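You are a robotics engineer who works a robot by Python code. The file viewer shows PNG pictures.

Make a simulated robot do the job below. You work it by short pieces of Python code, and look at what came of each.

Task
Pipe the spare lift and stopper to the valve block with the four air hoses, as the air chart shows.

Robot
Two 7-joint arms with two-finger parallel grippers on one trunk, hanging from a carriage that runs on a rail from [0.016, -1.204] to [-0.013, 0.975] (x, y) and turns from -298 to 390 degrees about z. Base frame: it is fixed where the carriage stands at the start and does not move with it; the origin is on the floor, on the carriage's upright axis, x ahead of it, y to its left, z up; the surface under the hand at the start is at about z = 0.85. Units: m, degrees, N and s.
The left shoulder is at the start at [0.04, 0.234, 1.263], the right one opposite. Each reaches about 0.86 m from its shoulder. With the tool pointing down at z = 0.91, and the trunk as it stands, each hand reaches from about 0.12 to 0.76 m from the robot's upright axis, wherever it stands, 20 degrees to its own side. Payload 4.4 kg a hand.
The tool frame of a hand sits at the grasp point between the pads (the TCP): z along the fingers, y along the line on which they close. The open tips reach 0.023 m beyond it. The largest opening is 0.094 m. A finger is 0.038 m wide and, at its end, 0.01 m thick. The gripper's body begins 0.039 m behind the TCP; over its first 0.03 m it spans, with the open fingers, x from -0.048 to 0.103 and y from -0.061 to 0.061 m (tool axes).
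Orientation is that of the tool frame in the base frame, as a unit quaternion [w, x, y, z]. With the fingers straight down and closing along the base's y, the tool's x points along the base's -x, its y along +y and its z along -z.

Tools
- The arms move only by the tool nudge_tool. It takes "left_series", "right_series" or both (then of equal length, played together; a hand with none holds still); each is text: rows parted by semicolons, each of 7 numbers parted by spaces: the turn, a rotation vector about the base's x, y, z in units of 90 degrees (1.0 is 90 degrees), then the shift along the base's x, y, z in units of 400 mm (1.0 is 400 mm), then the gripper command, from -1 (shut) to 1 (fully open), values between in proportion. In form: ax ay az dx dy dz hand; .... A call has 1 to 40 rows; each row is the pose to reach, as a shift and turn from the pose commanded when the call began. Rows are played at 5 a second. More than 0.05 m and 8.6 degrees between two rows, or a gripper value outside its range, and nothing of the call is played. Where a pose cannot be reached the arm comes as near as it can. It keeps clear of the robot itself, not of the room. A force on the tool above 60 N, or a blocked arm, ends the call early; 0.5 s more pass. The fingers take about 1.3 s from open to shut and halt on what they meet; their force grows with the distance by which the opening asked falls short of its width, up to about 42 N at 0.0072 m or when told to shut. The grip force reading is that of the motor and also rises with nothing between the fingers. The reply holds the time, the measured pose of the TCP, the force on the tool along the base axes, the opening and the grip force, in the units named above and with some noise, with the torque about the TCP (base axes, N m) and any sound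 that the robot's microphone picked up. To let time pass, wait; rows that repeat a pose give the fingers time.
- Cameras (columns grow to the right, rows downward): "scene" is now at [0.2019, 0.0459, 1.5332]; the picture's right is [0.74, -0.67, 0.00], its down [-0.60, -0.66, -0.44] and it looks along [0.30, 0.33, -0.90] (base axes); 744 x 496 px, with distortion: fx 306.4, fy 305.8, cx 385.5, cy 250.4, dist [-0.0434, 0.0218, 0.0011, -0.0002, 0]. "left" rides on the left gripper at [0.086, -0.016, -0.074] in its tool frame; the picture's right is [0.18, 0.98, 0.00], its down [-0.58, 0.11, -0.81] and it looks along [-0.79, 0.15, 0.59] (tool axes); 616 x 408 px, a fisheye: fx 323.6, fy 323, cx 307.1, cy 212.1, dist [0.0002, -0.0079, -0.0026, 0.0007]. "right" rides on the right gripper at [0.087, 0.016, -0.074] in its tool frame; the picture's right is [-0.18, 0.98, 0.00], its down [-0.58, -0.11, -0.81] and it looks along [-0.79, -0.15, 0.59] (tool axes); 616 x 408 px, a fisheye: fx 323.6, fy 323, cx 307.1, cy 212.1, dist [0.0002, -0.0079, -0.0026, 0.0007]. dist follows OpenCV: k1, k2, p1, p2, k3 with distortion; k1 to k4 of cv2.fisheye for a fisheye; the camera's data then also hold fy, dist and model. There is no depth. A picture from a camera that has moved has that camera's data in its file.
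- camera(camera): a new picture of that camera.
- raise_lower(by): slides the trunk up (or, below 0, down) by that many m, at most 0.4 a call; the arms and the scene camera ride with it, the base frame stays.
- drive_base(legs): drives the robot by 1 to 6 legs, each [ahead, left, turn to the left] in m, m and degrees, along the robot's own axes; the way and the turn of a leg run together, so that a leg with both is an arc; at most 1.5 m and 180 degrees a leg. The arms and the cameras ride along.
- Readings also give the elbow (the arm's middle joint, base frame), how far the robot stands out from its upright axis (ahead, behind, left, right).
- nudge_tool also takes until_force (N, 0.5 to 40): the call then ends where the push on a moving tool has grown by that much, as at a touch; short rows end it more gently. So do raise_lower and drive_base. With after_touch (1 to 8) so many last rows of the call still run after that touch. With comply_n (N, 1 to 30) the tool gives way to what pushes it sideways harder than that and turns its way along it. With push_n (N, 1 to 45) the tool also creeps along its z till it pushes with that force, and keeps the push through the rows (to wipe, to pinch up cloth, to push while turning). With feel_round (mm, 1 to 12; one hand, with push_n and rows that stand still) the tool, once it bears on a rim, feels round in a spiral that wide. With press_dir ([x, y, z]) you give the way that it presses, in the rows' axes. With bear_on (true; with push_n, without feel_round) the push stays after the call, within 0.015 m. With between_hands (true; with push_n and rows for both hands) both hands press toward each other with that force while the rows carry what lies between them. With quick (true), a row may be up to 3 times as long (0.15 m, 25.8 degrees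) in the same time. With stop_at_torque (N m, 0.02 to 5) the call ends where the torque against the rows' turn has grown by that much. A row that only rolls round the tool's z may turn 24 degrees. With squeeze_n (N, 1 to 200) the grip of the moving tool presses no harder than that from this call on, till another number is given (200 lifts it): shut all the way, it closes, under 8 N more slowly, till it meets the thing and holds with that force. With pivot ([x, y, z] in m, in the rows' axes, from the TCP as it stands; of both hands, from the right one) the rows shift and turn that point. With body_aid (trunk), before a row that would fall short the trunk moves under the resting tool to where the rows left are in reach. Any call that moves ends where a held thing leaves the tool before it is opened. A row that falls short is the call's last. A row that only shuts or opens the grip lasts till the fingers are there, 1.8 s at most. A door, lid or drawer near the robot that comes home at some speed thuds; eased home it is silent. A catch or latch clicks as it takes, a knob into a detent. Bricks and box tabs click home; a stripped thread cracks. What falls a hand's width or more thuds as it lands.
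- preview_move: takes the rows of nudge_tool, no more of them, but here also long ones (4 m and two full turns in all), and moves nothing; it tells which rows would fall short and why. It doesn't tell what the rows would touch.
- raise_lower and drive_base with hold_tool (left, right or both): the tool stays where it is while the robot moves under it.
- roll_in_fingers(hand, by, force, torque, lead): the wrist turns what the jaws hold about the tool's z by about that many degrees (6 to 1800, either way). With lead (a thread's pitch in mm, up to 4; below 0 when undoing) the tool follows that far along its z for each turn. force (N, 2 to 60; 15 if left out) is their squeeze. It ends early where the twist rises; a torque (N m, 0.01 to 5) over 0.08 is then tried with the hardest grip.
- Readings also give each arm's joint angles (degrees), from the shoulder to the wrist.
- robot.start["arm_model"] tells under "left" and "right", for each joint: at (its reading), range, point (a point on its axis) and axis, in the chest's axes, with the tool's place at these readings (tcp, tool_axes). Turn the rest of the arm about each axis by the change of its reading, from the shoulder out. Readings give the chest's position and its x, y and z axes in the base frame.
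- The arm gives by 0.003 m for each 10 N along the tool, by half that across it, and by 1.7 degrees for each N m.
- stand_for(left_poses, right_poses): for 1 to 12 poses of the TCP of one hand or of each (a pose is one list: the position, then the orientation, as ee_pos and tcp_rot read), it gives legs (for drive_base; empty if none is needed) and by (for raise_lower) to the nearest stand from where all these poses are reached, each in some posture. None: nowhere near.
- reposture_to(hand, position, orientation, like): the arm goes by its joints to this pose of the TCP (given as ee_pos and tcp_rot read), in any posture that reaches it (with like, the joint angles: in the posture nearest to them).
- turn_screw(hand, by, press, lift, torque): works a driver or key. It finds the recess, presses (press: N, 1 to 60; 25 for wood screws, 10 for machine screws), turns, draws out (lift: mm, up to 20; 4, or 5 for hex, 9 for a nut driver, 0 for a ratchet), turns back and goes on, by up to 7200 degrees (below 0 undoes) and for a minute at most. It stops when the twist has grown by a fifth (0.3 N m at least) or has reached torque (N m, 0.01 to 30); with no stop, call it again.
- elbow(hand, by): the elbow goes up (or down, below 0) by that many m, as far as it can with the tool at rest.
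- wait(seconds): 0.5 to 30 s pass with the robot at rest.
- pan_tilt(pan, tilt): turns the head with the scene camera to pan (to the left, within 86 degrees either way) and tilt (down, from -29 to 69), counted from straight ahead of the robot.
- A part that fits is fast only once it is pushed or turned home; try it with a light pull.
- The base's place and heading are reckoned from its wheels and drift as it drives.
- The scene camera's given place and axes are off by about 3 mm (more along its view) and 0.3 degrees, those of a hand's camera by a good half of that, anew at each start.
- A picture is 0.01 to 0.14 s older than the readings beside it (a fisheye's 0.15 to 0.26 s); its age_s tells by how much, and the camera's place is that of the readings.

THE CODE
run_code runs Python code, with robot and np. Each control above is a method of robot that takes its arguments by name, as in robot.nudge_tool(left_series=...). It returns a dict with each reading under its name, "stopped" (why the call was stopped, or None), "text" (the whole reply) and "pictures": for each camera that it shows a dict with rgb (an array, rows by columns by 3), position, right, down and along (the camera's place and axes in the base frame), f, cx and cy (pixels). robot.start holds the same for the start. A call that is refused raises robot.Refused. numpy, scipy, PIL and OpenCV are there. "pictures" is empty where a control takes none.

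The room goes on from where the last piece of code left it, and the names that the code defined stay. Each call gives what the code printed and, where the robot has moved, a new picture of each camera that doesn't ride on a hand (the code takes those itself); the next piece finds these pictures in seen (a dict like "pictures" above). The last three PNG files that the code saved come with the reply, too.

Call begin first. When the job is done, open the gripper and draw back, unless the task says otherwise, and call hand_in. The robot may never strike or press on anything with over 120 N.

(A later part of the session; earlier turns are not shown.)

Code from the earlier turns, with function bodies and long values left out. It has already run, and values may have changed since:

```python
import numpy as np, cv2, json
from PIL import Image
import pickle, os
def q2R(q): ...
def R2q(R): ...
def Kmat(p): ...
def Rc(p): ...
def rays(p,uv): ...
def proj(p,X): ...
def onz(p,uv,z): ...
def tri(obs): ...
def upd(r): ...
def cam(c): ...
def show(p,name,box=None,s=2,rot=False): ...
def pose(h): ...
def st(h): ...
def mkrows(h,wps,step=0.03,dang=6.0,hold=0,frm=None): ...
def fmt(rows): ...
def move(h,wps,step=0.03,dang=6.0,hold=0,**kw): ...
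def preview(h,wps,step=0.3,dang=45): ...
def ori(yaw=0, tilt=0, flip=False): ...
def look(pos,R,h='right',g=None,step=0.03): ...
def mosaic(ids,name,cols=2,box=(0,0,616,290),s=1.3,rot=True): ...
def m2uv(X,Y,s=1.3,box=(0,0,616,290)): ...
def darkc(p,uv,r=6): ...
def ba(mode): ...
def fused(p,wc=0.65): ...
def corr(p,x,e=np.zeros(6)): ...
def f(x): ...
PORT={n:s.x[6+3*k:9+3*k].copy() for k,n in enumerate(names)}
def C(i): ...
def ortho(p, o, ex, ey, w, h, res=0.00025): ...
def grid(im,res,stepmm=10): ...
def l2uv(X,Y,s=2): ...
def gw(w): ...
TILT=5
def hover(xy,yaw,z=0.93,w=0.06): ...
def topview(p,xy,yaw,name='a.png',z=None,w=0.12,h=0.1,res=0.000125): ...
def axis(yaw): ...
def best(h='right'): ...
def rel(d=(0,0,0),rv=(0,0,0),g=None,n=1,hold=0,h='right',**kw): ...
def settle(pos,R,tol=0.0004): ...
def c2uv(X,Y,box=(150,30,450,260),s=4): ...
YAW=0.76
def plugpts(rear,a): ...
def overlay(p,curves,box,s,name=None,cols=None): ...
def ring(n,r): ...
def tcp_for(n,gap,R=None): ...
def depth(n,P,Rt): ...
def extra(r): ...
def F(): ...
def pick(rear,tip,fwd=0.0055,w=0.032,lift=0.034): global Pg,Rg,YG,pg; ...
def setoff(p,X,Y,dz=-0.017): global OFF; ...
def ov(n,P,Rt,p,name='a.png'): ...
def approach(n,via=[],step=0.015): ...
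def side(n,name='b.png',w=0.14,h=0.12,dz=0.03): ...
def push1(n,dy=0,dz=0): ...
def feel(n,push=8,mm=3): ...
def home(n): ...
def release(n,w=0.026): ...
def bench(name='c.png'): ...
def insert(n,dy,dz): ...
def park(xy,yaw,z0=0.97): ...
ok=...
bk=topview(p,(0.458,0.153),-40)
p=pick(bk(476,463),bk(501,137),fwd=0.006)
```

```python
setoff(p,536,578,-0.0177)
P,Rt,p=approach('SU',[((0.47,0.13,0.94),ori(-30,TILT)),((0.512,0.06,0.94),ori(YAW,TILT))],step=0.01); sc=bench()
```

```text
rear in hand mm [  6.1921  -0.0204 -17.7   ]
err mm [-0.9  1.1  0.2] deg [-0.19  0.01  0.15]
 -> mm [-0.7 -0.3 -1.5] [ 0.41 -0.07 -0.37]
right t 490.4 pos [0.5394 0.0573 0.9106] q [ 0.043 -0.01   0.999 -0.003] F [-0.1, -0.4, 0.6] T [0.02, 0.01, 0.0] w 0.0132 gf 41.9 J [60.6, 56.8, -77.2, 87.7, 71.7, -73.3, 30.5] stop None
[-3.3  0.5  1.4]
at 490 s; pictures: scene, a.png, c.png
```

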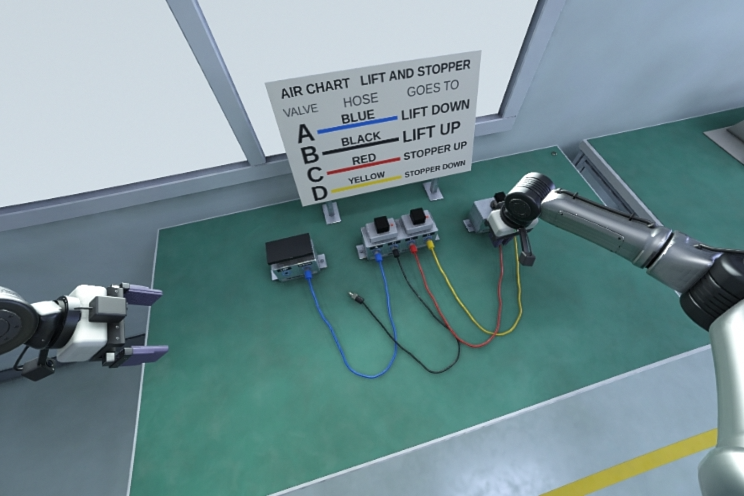

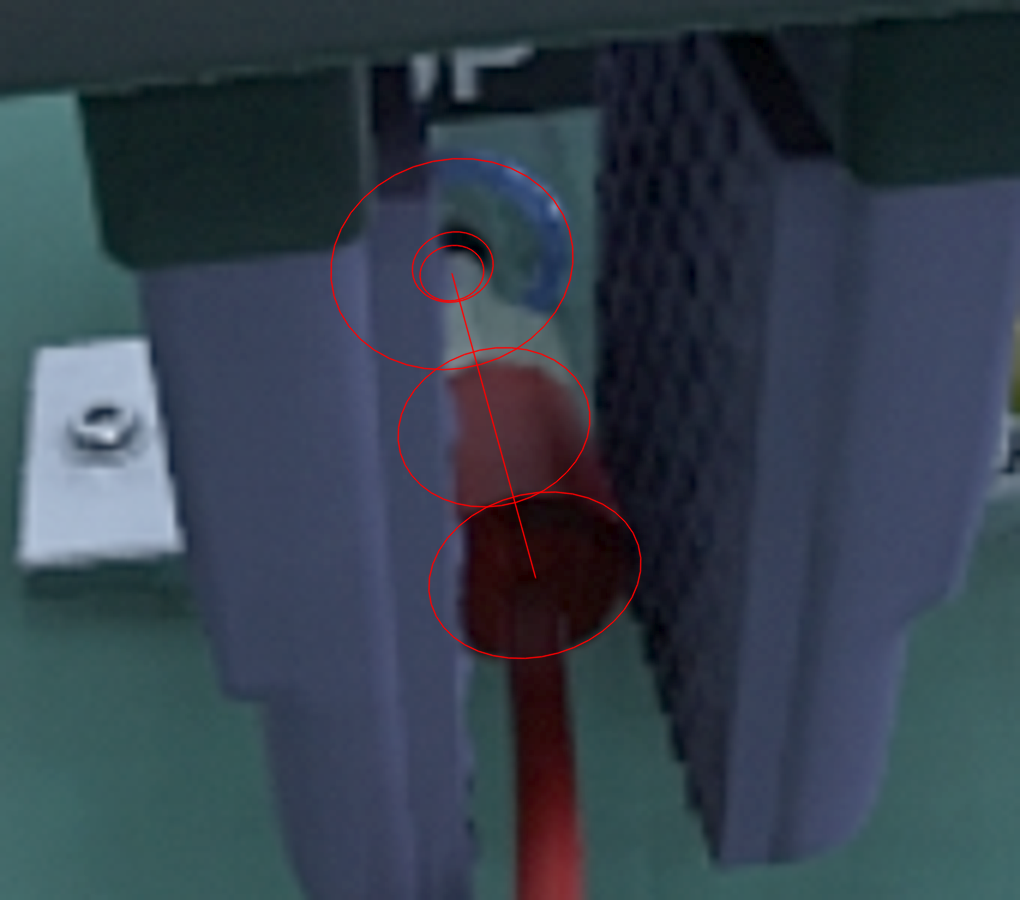

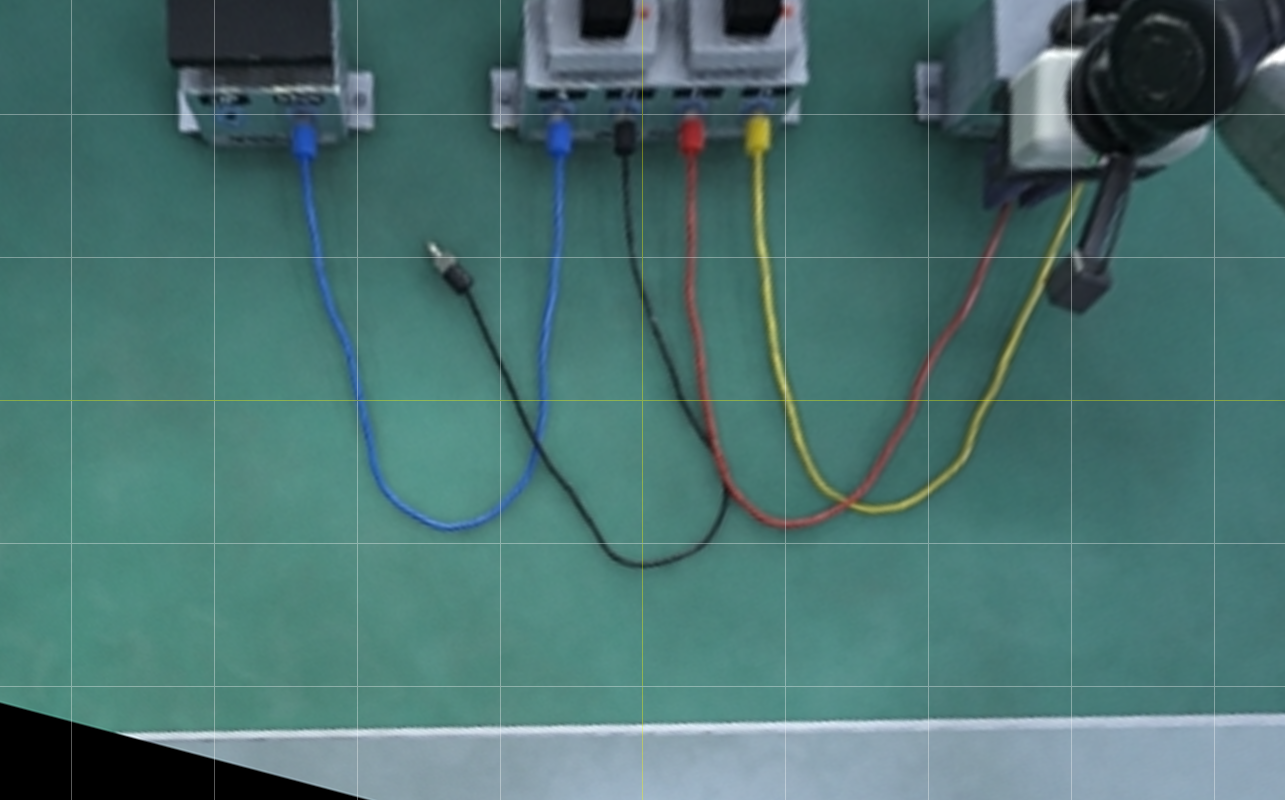

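```python
ok=insert('SU',0.0,-0.0002); print(ok)
if ok:
    os.replace('a.png','b.png'); ok=release('SU',w=0.025); print(ok)
```

```text
STOPPED: stopped in row 22 (right hand): the force on the tool changed by as much as was asked; the commanded pose now lies on the row's line, as far along as the tool got
right t 495.9 pos [0.5514 0.056  0.9107] q [ 0.043 -0.01   0.999 -0.003] F [-2.2, 1.4, 1.0] T [0.0, 0.05, 0.01] w 0.0132 gf 42.0 J [61.1, 55.1, -76.8, 84.5, 72.0, -73.7, 28.8] stop stopped in row 22 (right hand): the force on the tool changed by as much as was asked; the commanded pose now lies on the row's line, as far along as the tool got
[8.5 0.4 0.7] [-2.36, 0.55, 0.49] 
['heard: snap']
right t 502.1 pos [0.5562 0.0571 0.9122] q [ 0.041 -0.006  0.999  0.001] F [-19.7, 1.8, 6.8] T [0.02, 0.09, 0.09] w 0.0132 gf 41.5 J [61.4, 54.0, -76.3, 82.6, 72.4, -73.9, 28.0] stop None
[14.3 -0.6  1.3] [-19.49, 2.33, 6.65]
True
[13.7  0.3  1.5] [-8.43, 0.92, 3.86] []
[14.1 -0.7  1.3] [4.88, 0.45, -2.37] []
neutral [-0.05  0.72  0.44]
right t 508.4 pos [0.5559 0.0572 0.9117] q [ 0.047 -0.005  0.999  0.   ] F [0.9, -0.8, -0.4] T [0.0, 0.03, 0.02] w 0.0255 gf 0.1 J [60.8, 54.6, -76.2, 83.7, 71.8, -73.3, 28.8] stop None
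[]
True
at 512 s; pictures: scene, b.png, a.png
```

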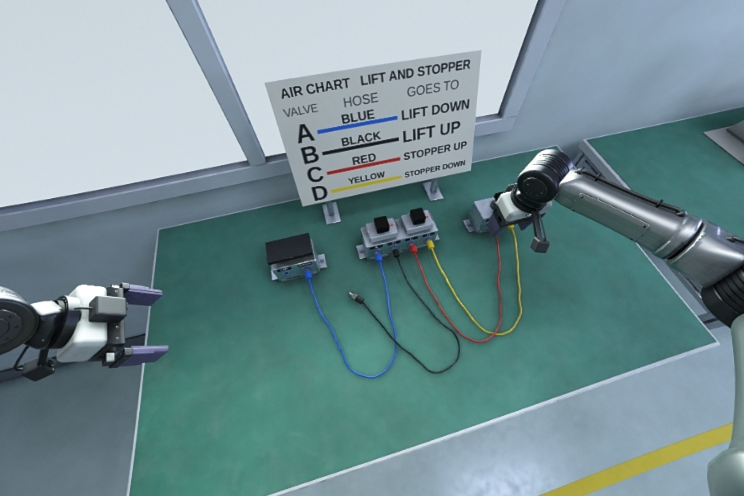

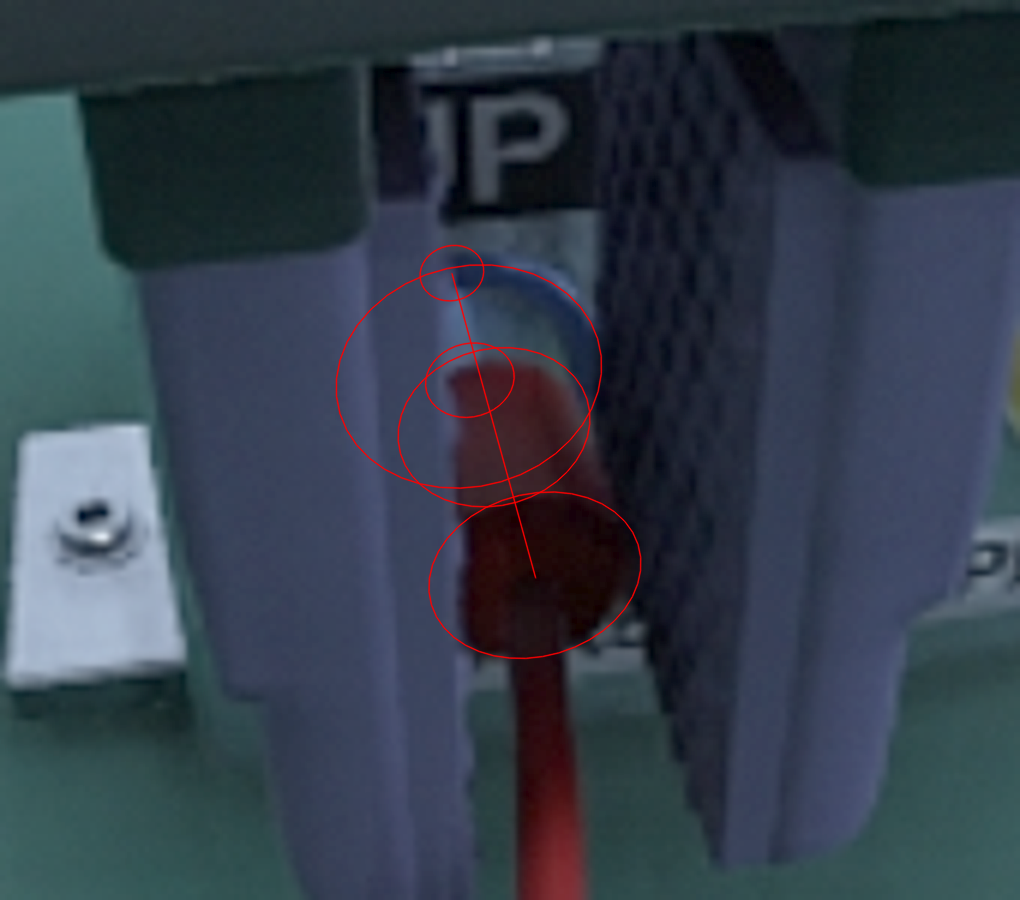

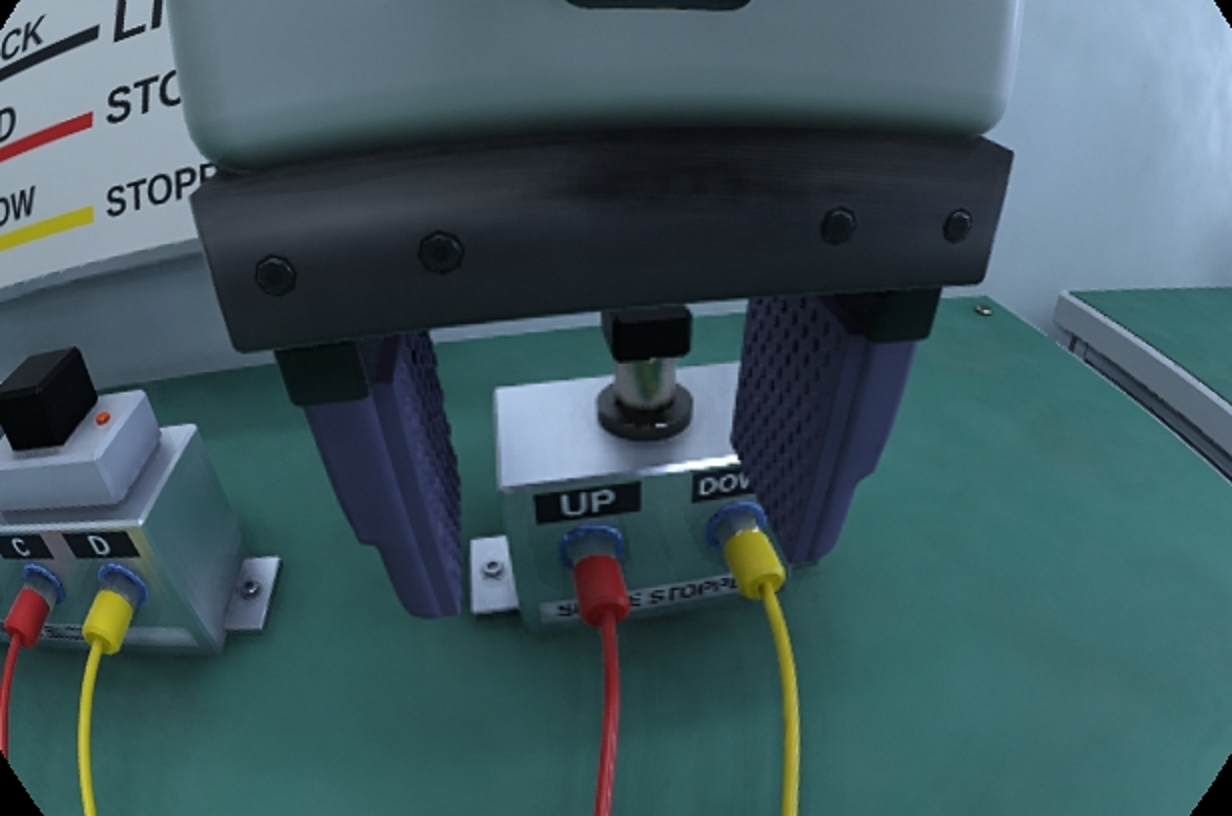

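```python
move('right',[((0.49,0.12,1.0),None),((0.485,0.42,0.99),ori(36,TILT))])
p=hover((0.487,0.429),38); show(p,'b.png',None,2,rot=True)
bk=topview(p,(0.487,0.429),38)
```

```text
right t 516.6 pos [0.4892 0.427  0.9295] q [ 0.039 -0.326  0.945  0.014] F [0.0, 0.2, -0.1] T [0.03, -0.01, -0.02] w 0.0602 gf 0.0 J [64.7, 21.0, -84.1, 96.1, 63.4, -85.1, 36.3] stop None
at 517 s; pictures: scene, b.png, a.png
```

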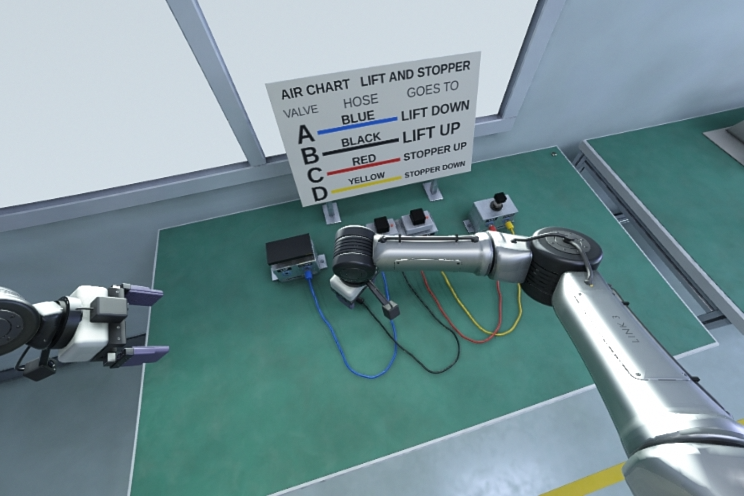

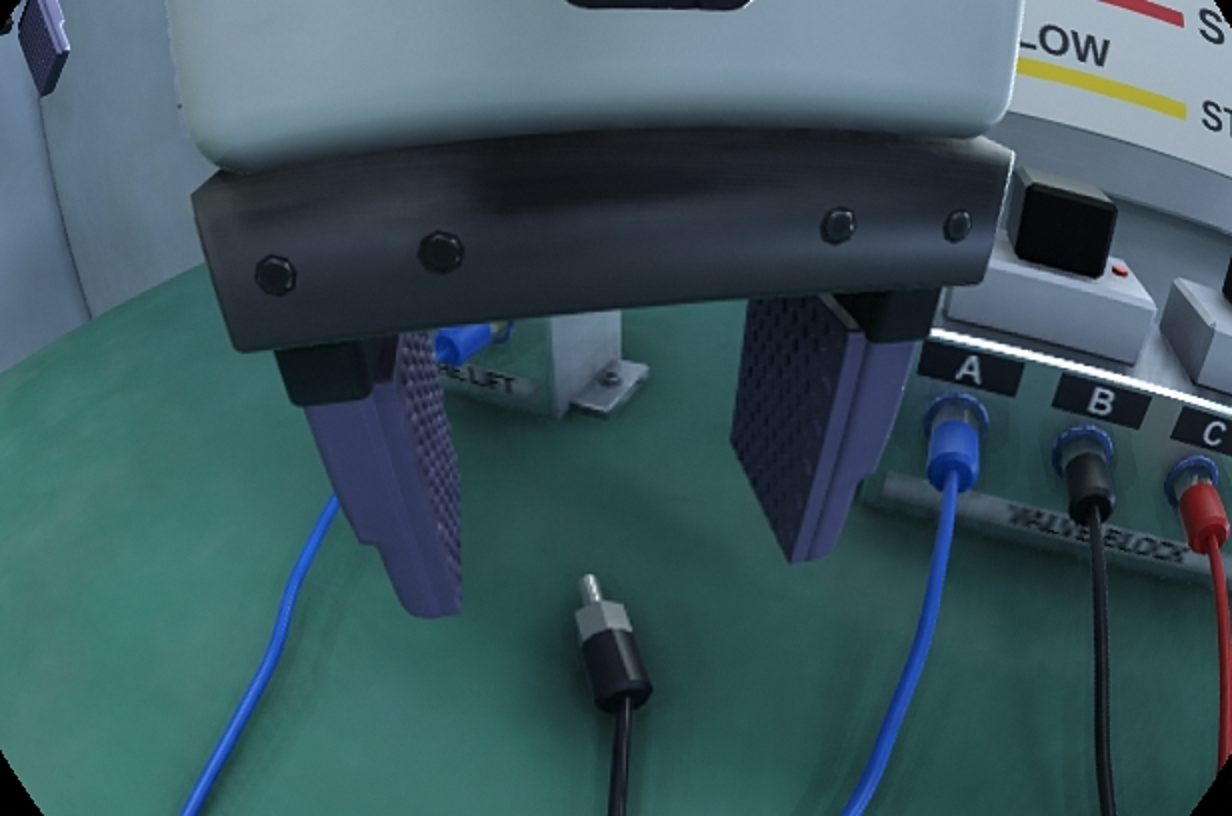

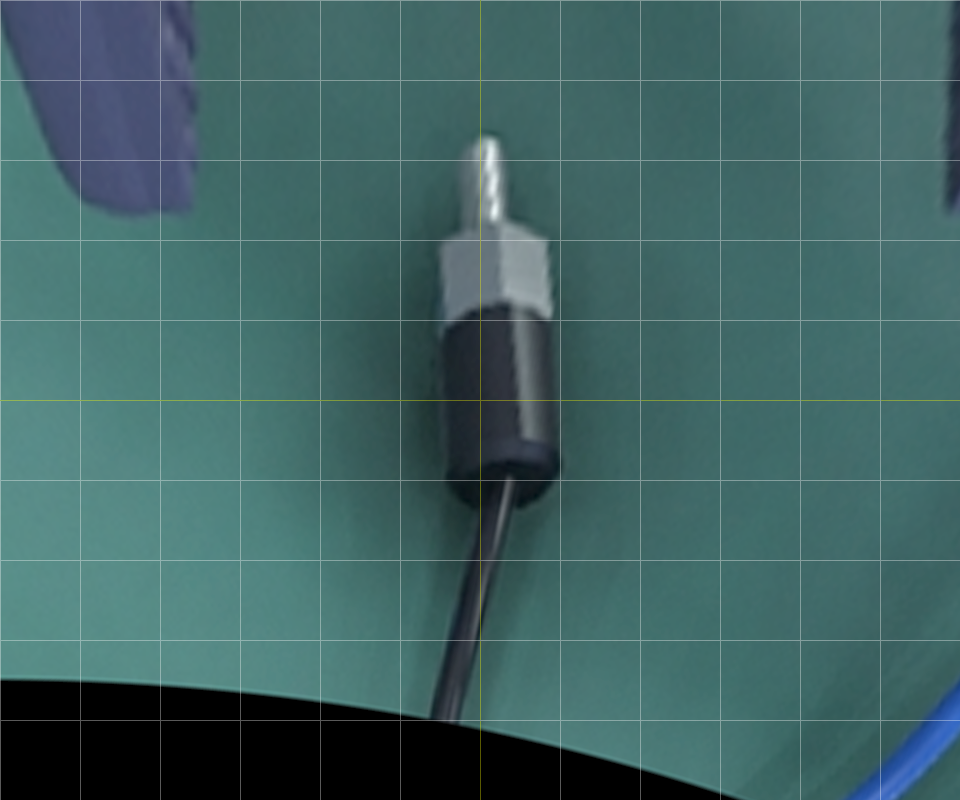

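```python
p=pick(bk(503,479),bk(483,155),fwd=0.0055)
if p is not None: overlay(p,[],(230,110,400,260),6,'a.png')
```

```text
yaw 41.5 len 40.6 [0.481  0.4207 0.8577]
err mm [-0.5  0.2  1.1] deg [-0.17  0.01 -0.15]
 -> mm [-0.8  1.   0.6] [-0.18 -0.01 -0.21]
STOPPED: stopped in row 13 (right hand): the force on the tool changed by as much as was asked; the commanded pose now lies on the row's line, as far along as the tool got
touch [0.4781 0.4165 0.8747] [ 1.2572 -0.5527 -9.2804] [0.19, 0.14, 0.27]
right t 527.0 pos [0.4763 0.4165 0.8747] q [ 0.041 -0.356  0.933  0.016] F [0.1, -0.3, 0.1] T [0.01, 0.03, 0.0] w 0.0135 gf 42.0 J [61.1, 22.3, -87.7, 95.1, 59.8, -79.5, 32.5] stop None
right t 528.7 pos [0.4772 0.4172 0.9101] q [ 0.041 -0.356  0.933  0.016] F [-0.2, -0.1, -0.1] T [0.01, 0.03, -0.01] w 0.0135 gf 41.8 J [63.5, 23.1, -85.8, 98.3, 62.2, -82.9, 33.6] stop None
at 529 s; pictures: scene, a.png
```

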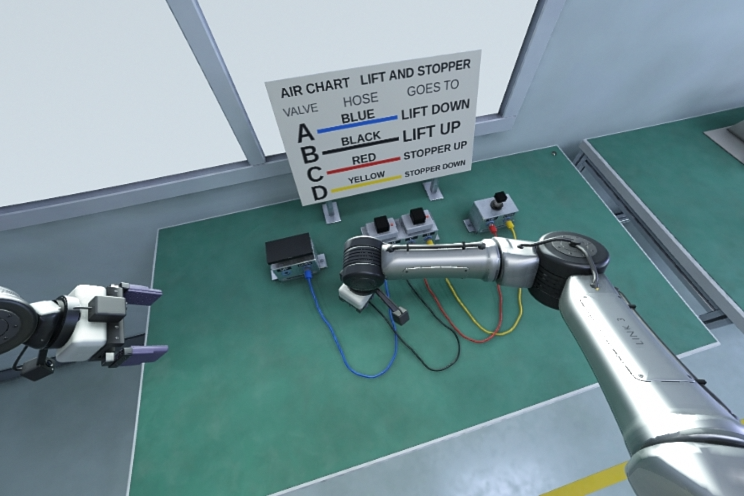

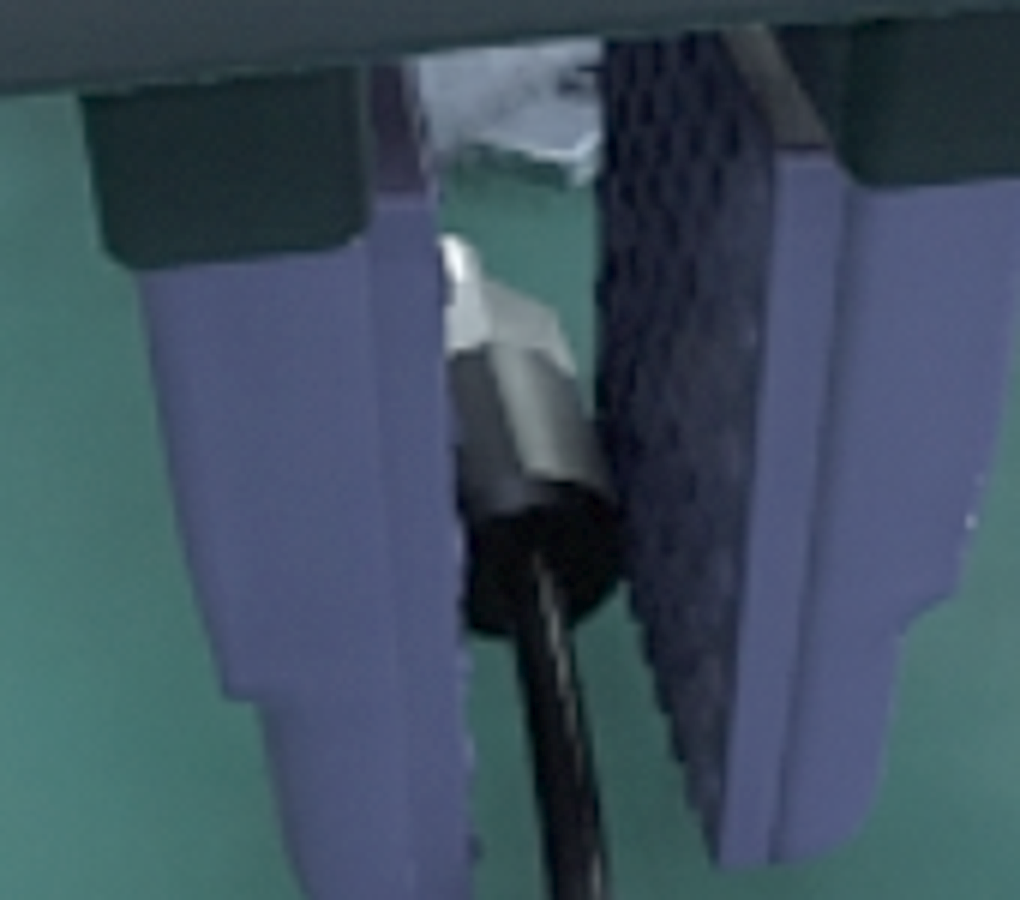

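```python
setoff(p,530,557,-0.0174)
move('right',[((0.475,0.44,0.96),ori(36,TILT)),((0.49,0.577,0.96),ori(8,TILT))],step=0.015,dang=4,hold=1); st('right')
P,Rt,p=approach('LU',step=0.01); sc=bench()
```

```text
rear in hand mm [  8.1036   0.0455 -17.4   ]
right t 532.1 pos [0.4888 0.5771 0.9587] q [ 0.044 -0.07   0.997  0.003] F [-0.1, 0.0, 0.8] T [0.01, 0.01, 0.04] w 0.0135 gf 41.8 J [65.8, -2.1, -80.8, 78.2, 59.4, -92.4, 69.0] stop None
err mm [-0.6  0.1  1.1] deg [ 0.04 -0.07 -0.02]
 -> mm [ 0.8 -0.9  0.1] [ 0.01 -0.09 -0.04]
right t 537.0 pos [0.5296 0.5781 0.9082] q [ 0.042 -0.007  0.999  0.   ] F [0.7, -0.3, 0.0] T [-0.04, 0.0, -0.01] w 0.0135 gf 42.3 J [64.1, -5.8, -81.8, 63.3, 57.7, -85.7, 67.3] stop None
[-4.8  0.9 -0.2]
at 537 s; pictures: scene, a.png, c.png
```

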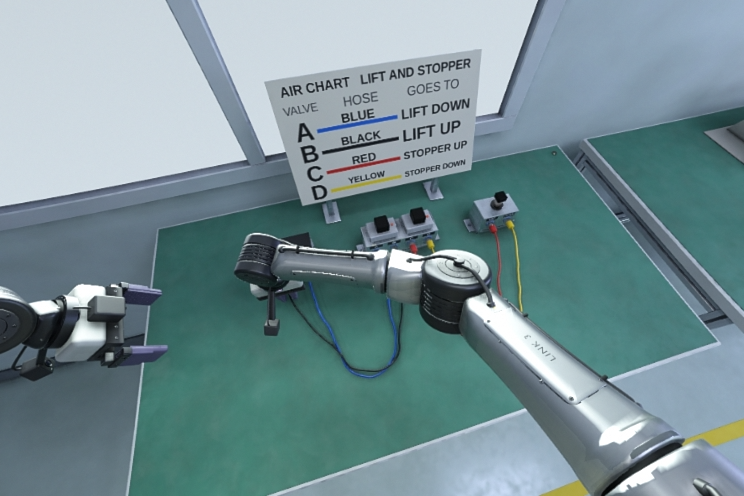

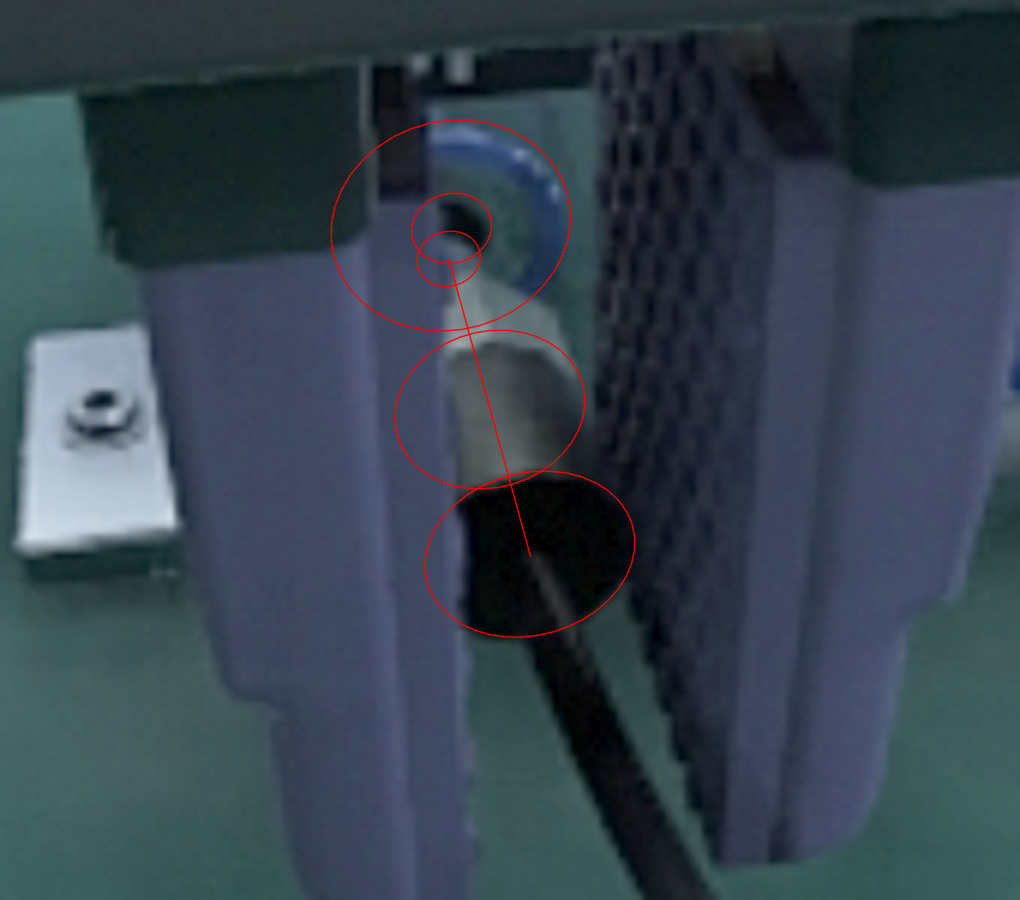

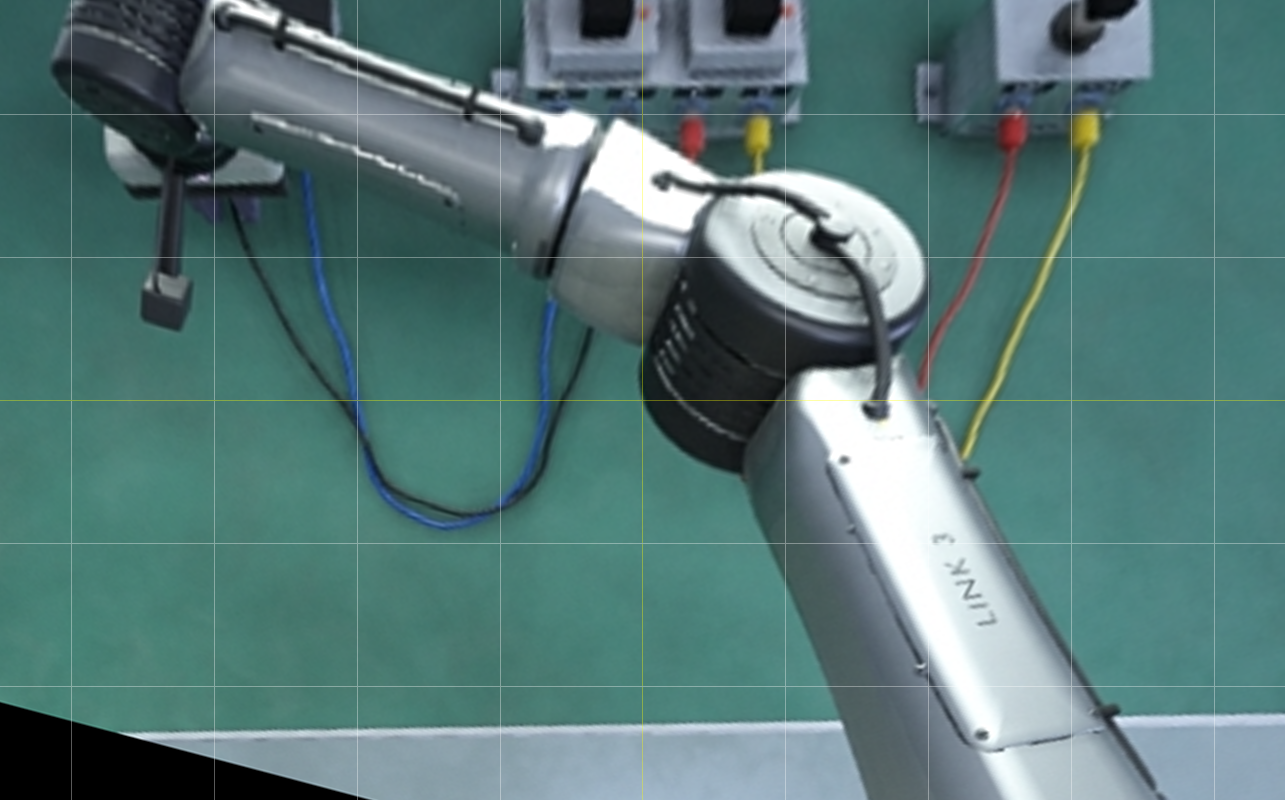

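```python
ok=insert('LU',-0.0006,0.0002); print(ok)
if ok:
    os.replace('a.png','b.png'); ok=release('LU',w=0.025); print(ok)
```

```text
STOPPED: stopped in row 24 (right hand): the force on the tool changed by as much as was asked; the commanded pose now lies on the row's line, as far along as the tool got
right t 543.0 pos [0.5446 0.5766 0.9112] q [ 0.043 -0.006  0.999  0.002] F [-1.3, 1.1, -3.0] T [0.0, 0.17, 0.08] w 0.0135 gf 41.7 J [64.6, -6.7, -81.0, 59.6, 58.0, -84.7, 64.5] stop stopped in row 24 (right hand): the force on the tool changed by as much as was asked; the commanded pose now lies on the row's line, as far along as the tool got
[10.8 -0.7  0.6] [-1.76, 1.4, -2.59] 
['heard: snap']
right t 549.1 pos [0.5484 0.5764 0.91  ] q [ 0.043 -0.007  0.999 -0.002] F [-19.9, -2.5, 3.3] T [-0.07, 0.17, -0.09] w 0.0135 gf 41.6 J [65.0, -7.8, -80.8, 56.8, 58.0, -84.4, 63.1] stop None
[13.7 -0.6  0.8] [-19.76, -3.06, 2.62]
True
[14.2 -1.2 -0.1] [-7.77, 1.38, -1.88] []
[14.2 -1.2  0. ] [1.76, 1.8, -6.23] []
[15.3 -1.4  1.1] [6.74, 1.75, -6.83] []
neutral [-1.11  0.51 -2.28]
right t 556.7 pos [0.5496 0.5758 0.9107] q [ 0.047 -0.003  0.999 -0.001] F [0.3, 0.4, -0.6] T [0.01, 0.02, 0.01] w 0.0256 gf 0.1 J [64.7, -7.2, -80.6, 58.4, 57.3, -84.7, 64.3] stop None
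[]
True
at 560 s; pictures: scene, b.png, a.png
```

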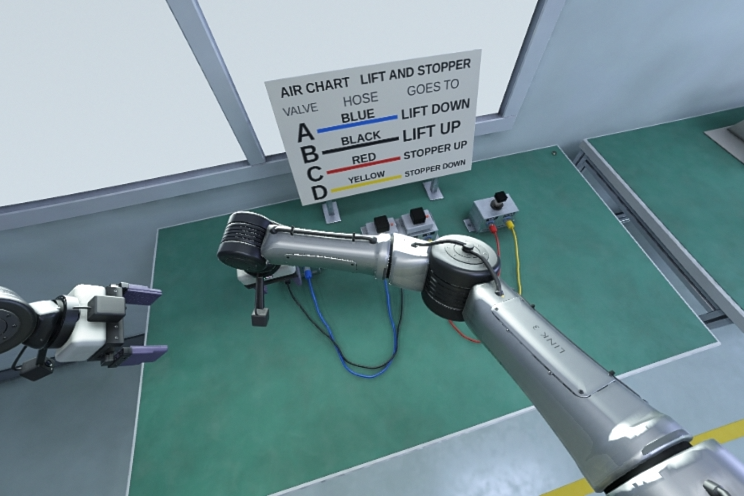

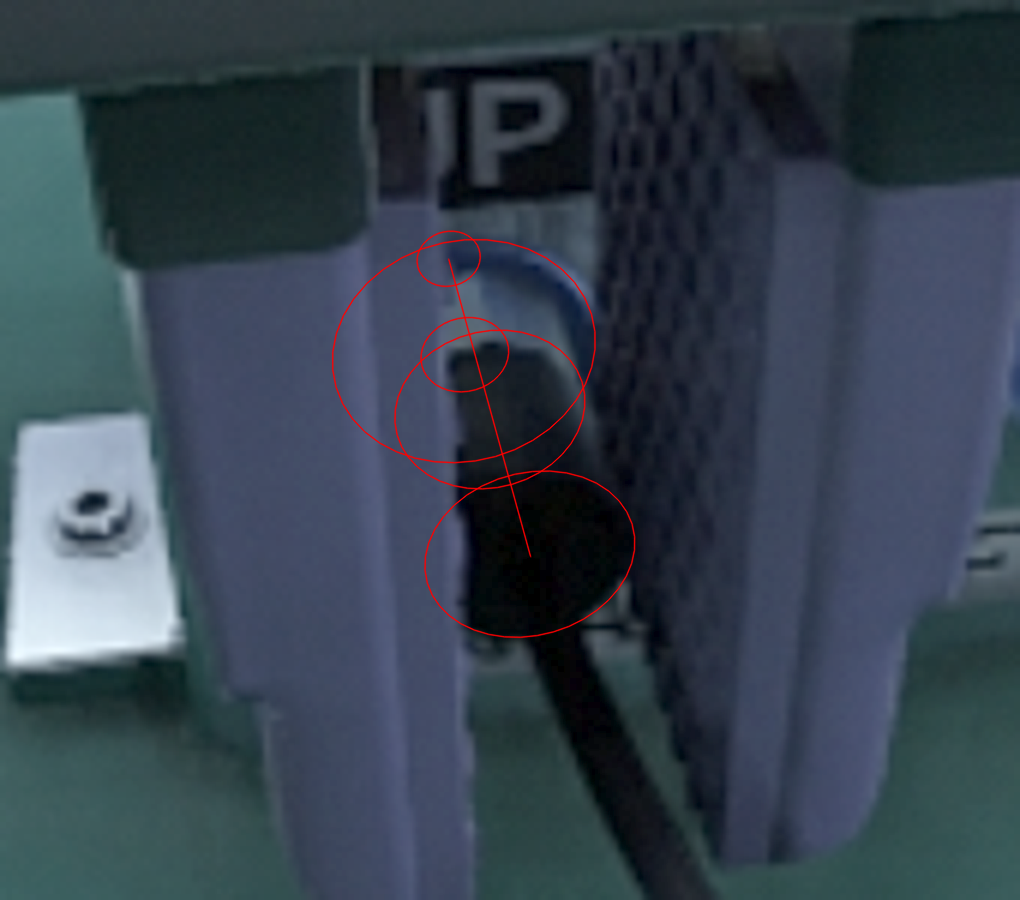

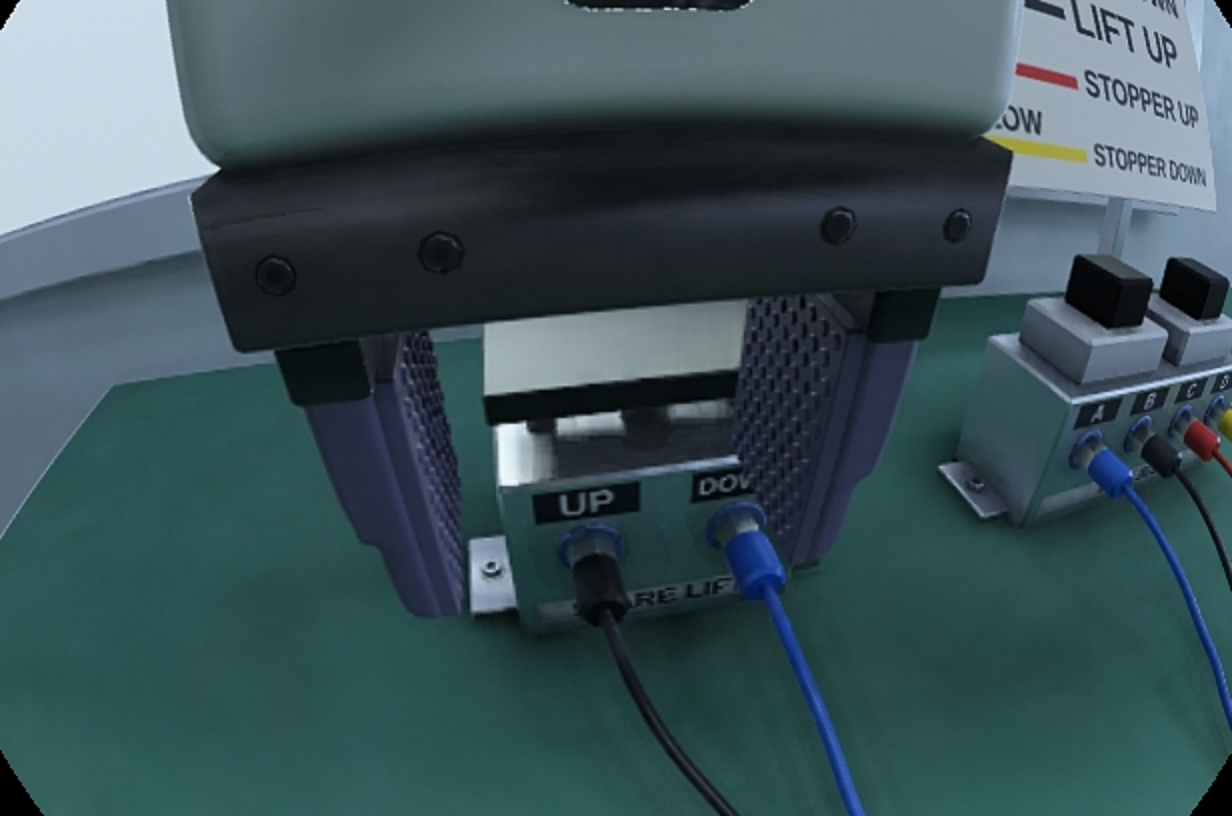

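```python
ims=[]
for y,ns in [(0.554,['LU','LD']),(0.338,['A','B']),(0.25,['C','D']),(0.034,['SU','SD'])]:
    p=look((0.565,y,1.0),ori(0,-10),g=1.0)
    c=(PORT[ns[0]]+PORT[ns[1]])/2
    im=ortho(C(p),c+np.array([-0.015,0,0]),-axis(YAW+90),-axis(YAW),0.1,0.07,0.00014)
    ims.append(grid(np.clip(255*(im/255.)**0.7,0,255).astype(np.uint8),0.00014))
Image.fromarray(np.vstack([np.hstack(ims[:2]),np.hstack(ims[2:])])).save('a.png')
move('right',[((0.48,0.0,1.07),ori(0,0)),((0.38,-0.15,1.12),None)]); 
move('left',[((0.38,0.85,1.13),ori(-60,15))])
r=upd(robot.wait(seconds=3)); st('right'); st('left'); print(extra(r))
sc=bench('b.png'); show(sc,'c.png',(230,40,560,400),3.5)
```

```text
right t 575.6 pos [ 0.381  -0.1522  1.1208] q [-0.003  0.001  1.    -0.003] F [0.1, -0.8, 0.3] T [0.02, 0.03, -0.01] w 0.0941 gf 0.0 J [58.0, 91.8, -55.1, 97.9, 91.1, -93.1, 6.6] stop None
left t 575.6 pos [0.3793 0.8501 1.1286] q [ 0.114  0.495  0.859 -0.066] F [0.2, -0.3, -0.4] T [0.01, 0.01, 0.02] w 0.0939 gf 0.1 J [32.9, 83.2, -24.2, 124.6, 96.1, -86.6, -21.8] stop None
[]
at 576 s; pictures: scene, a.png, b.png, c.png
```

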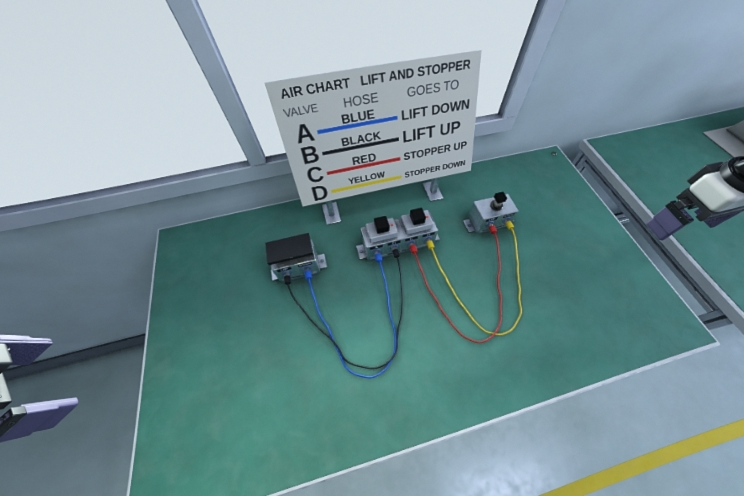

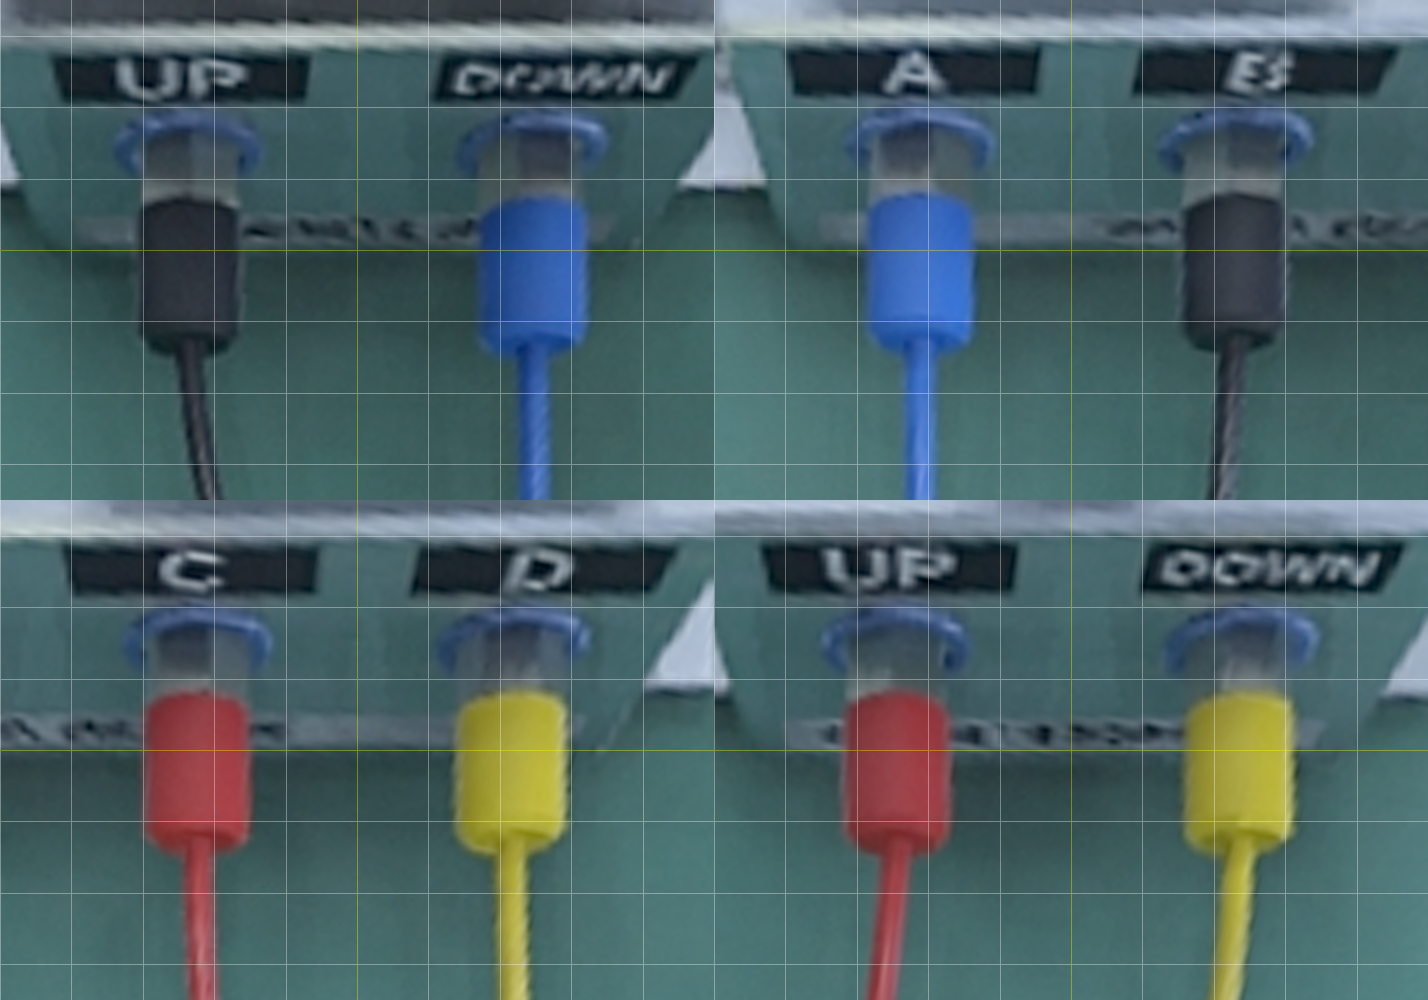

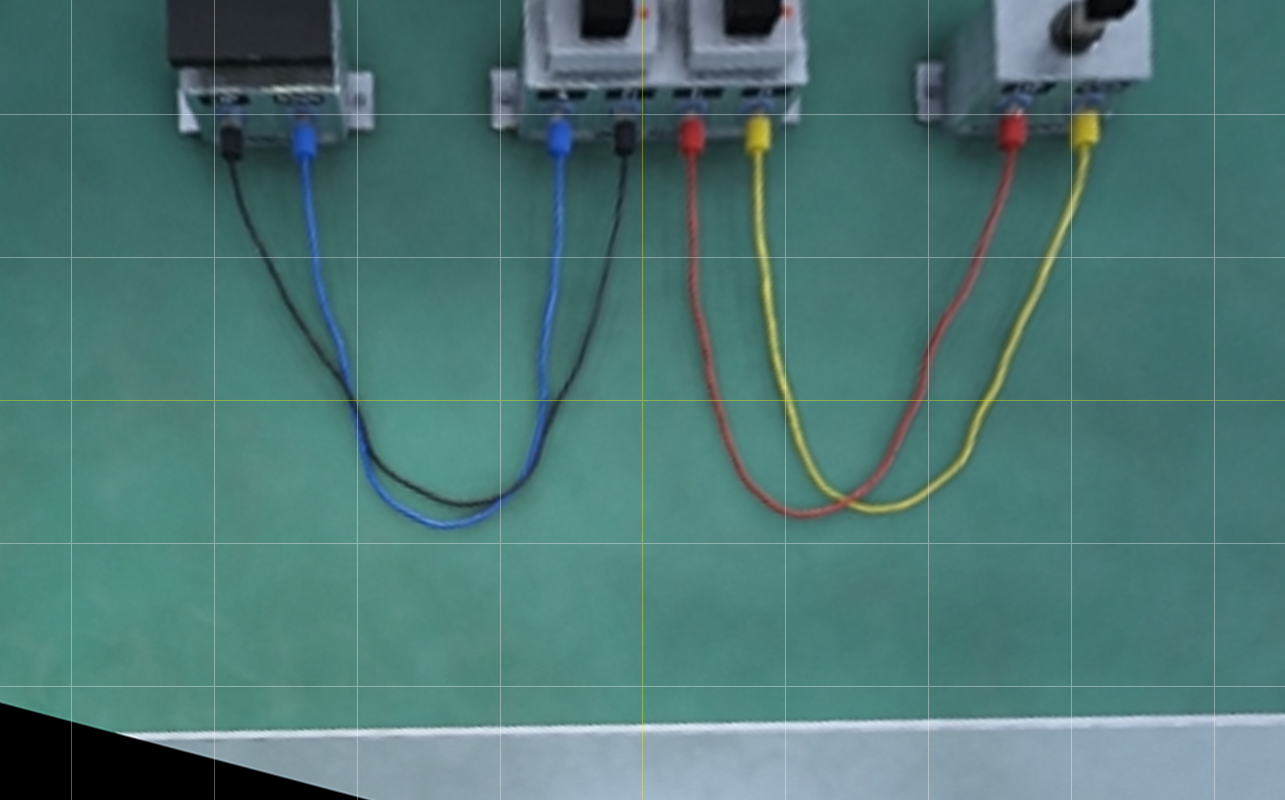

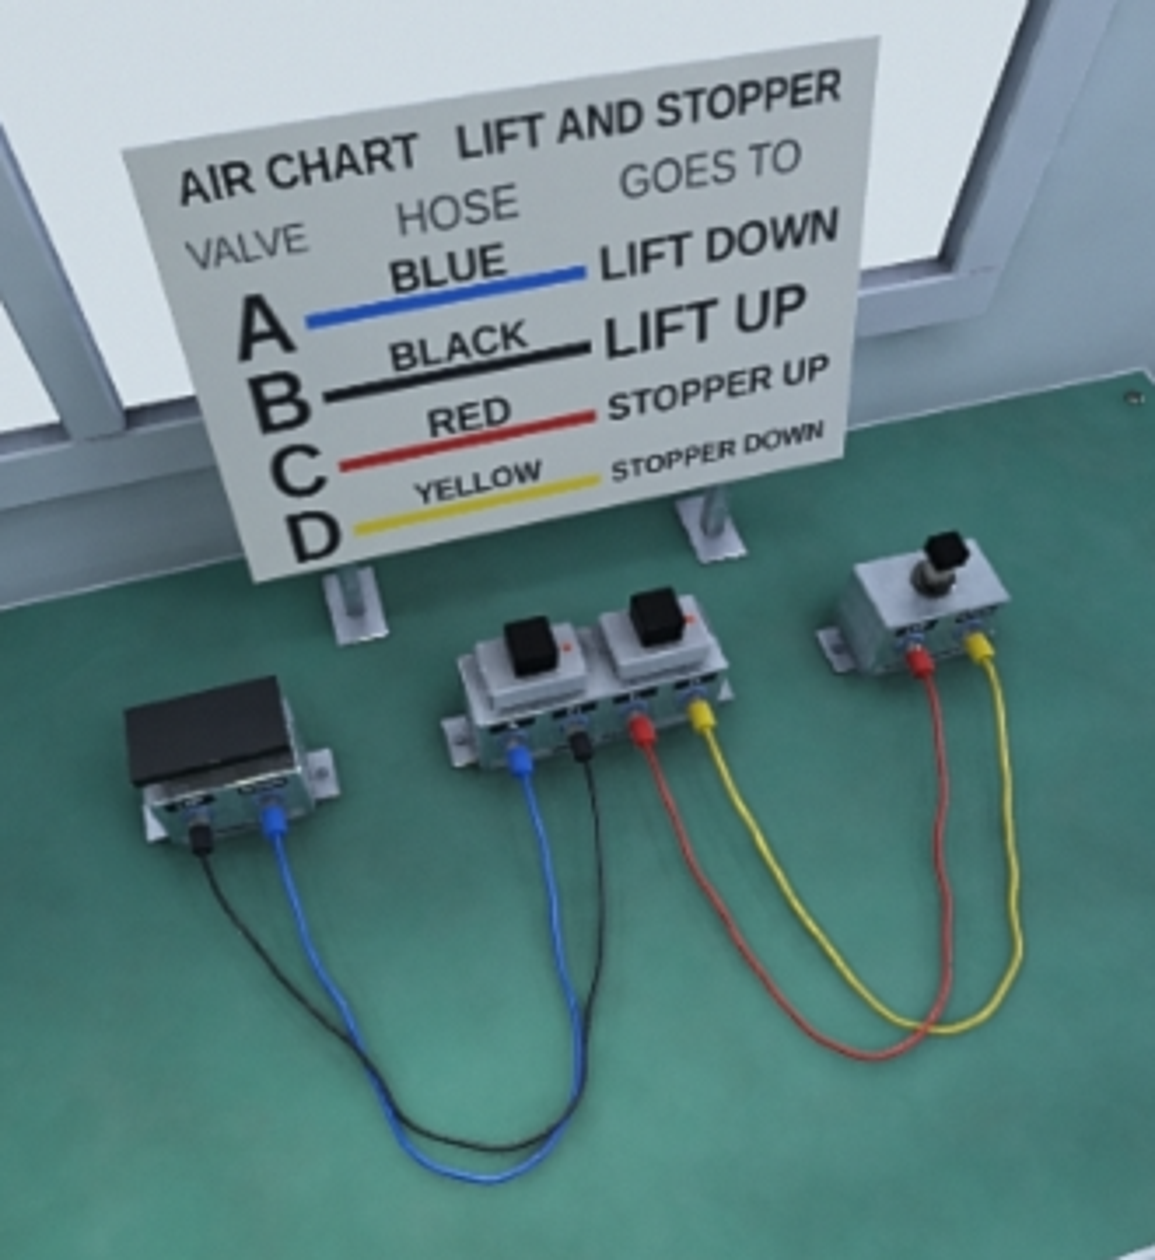

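Request:
hand_in()

```text
Handed in.
```

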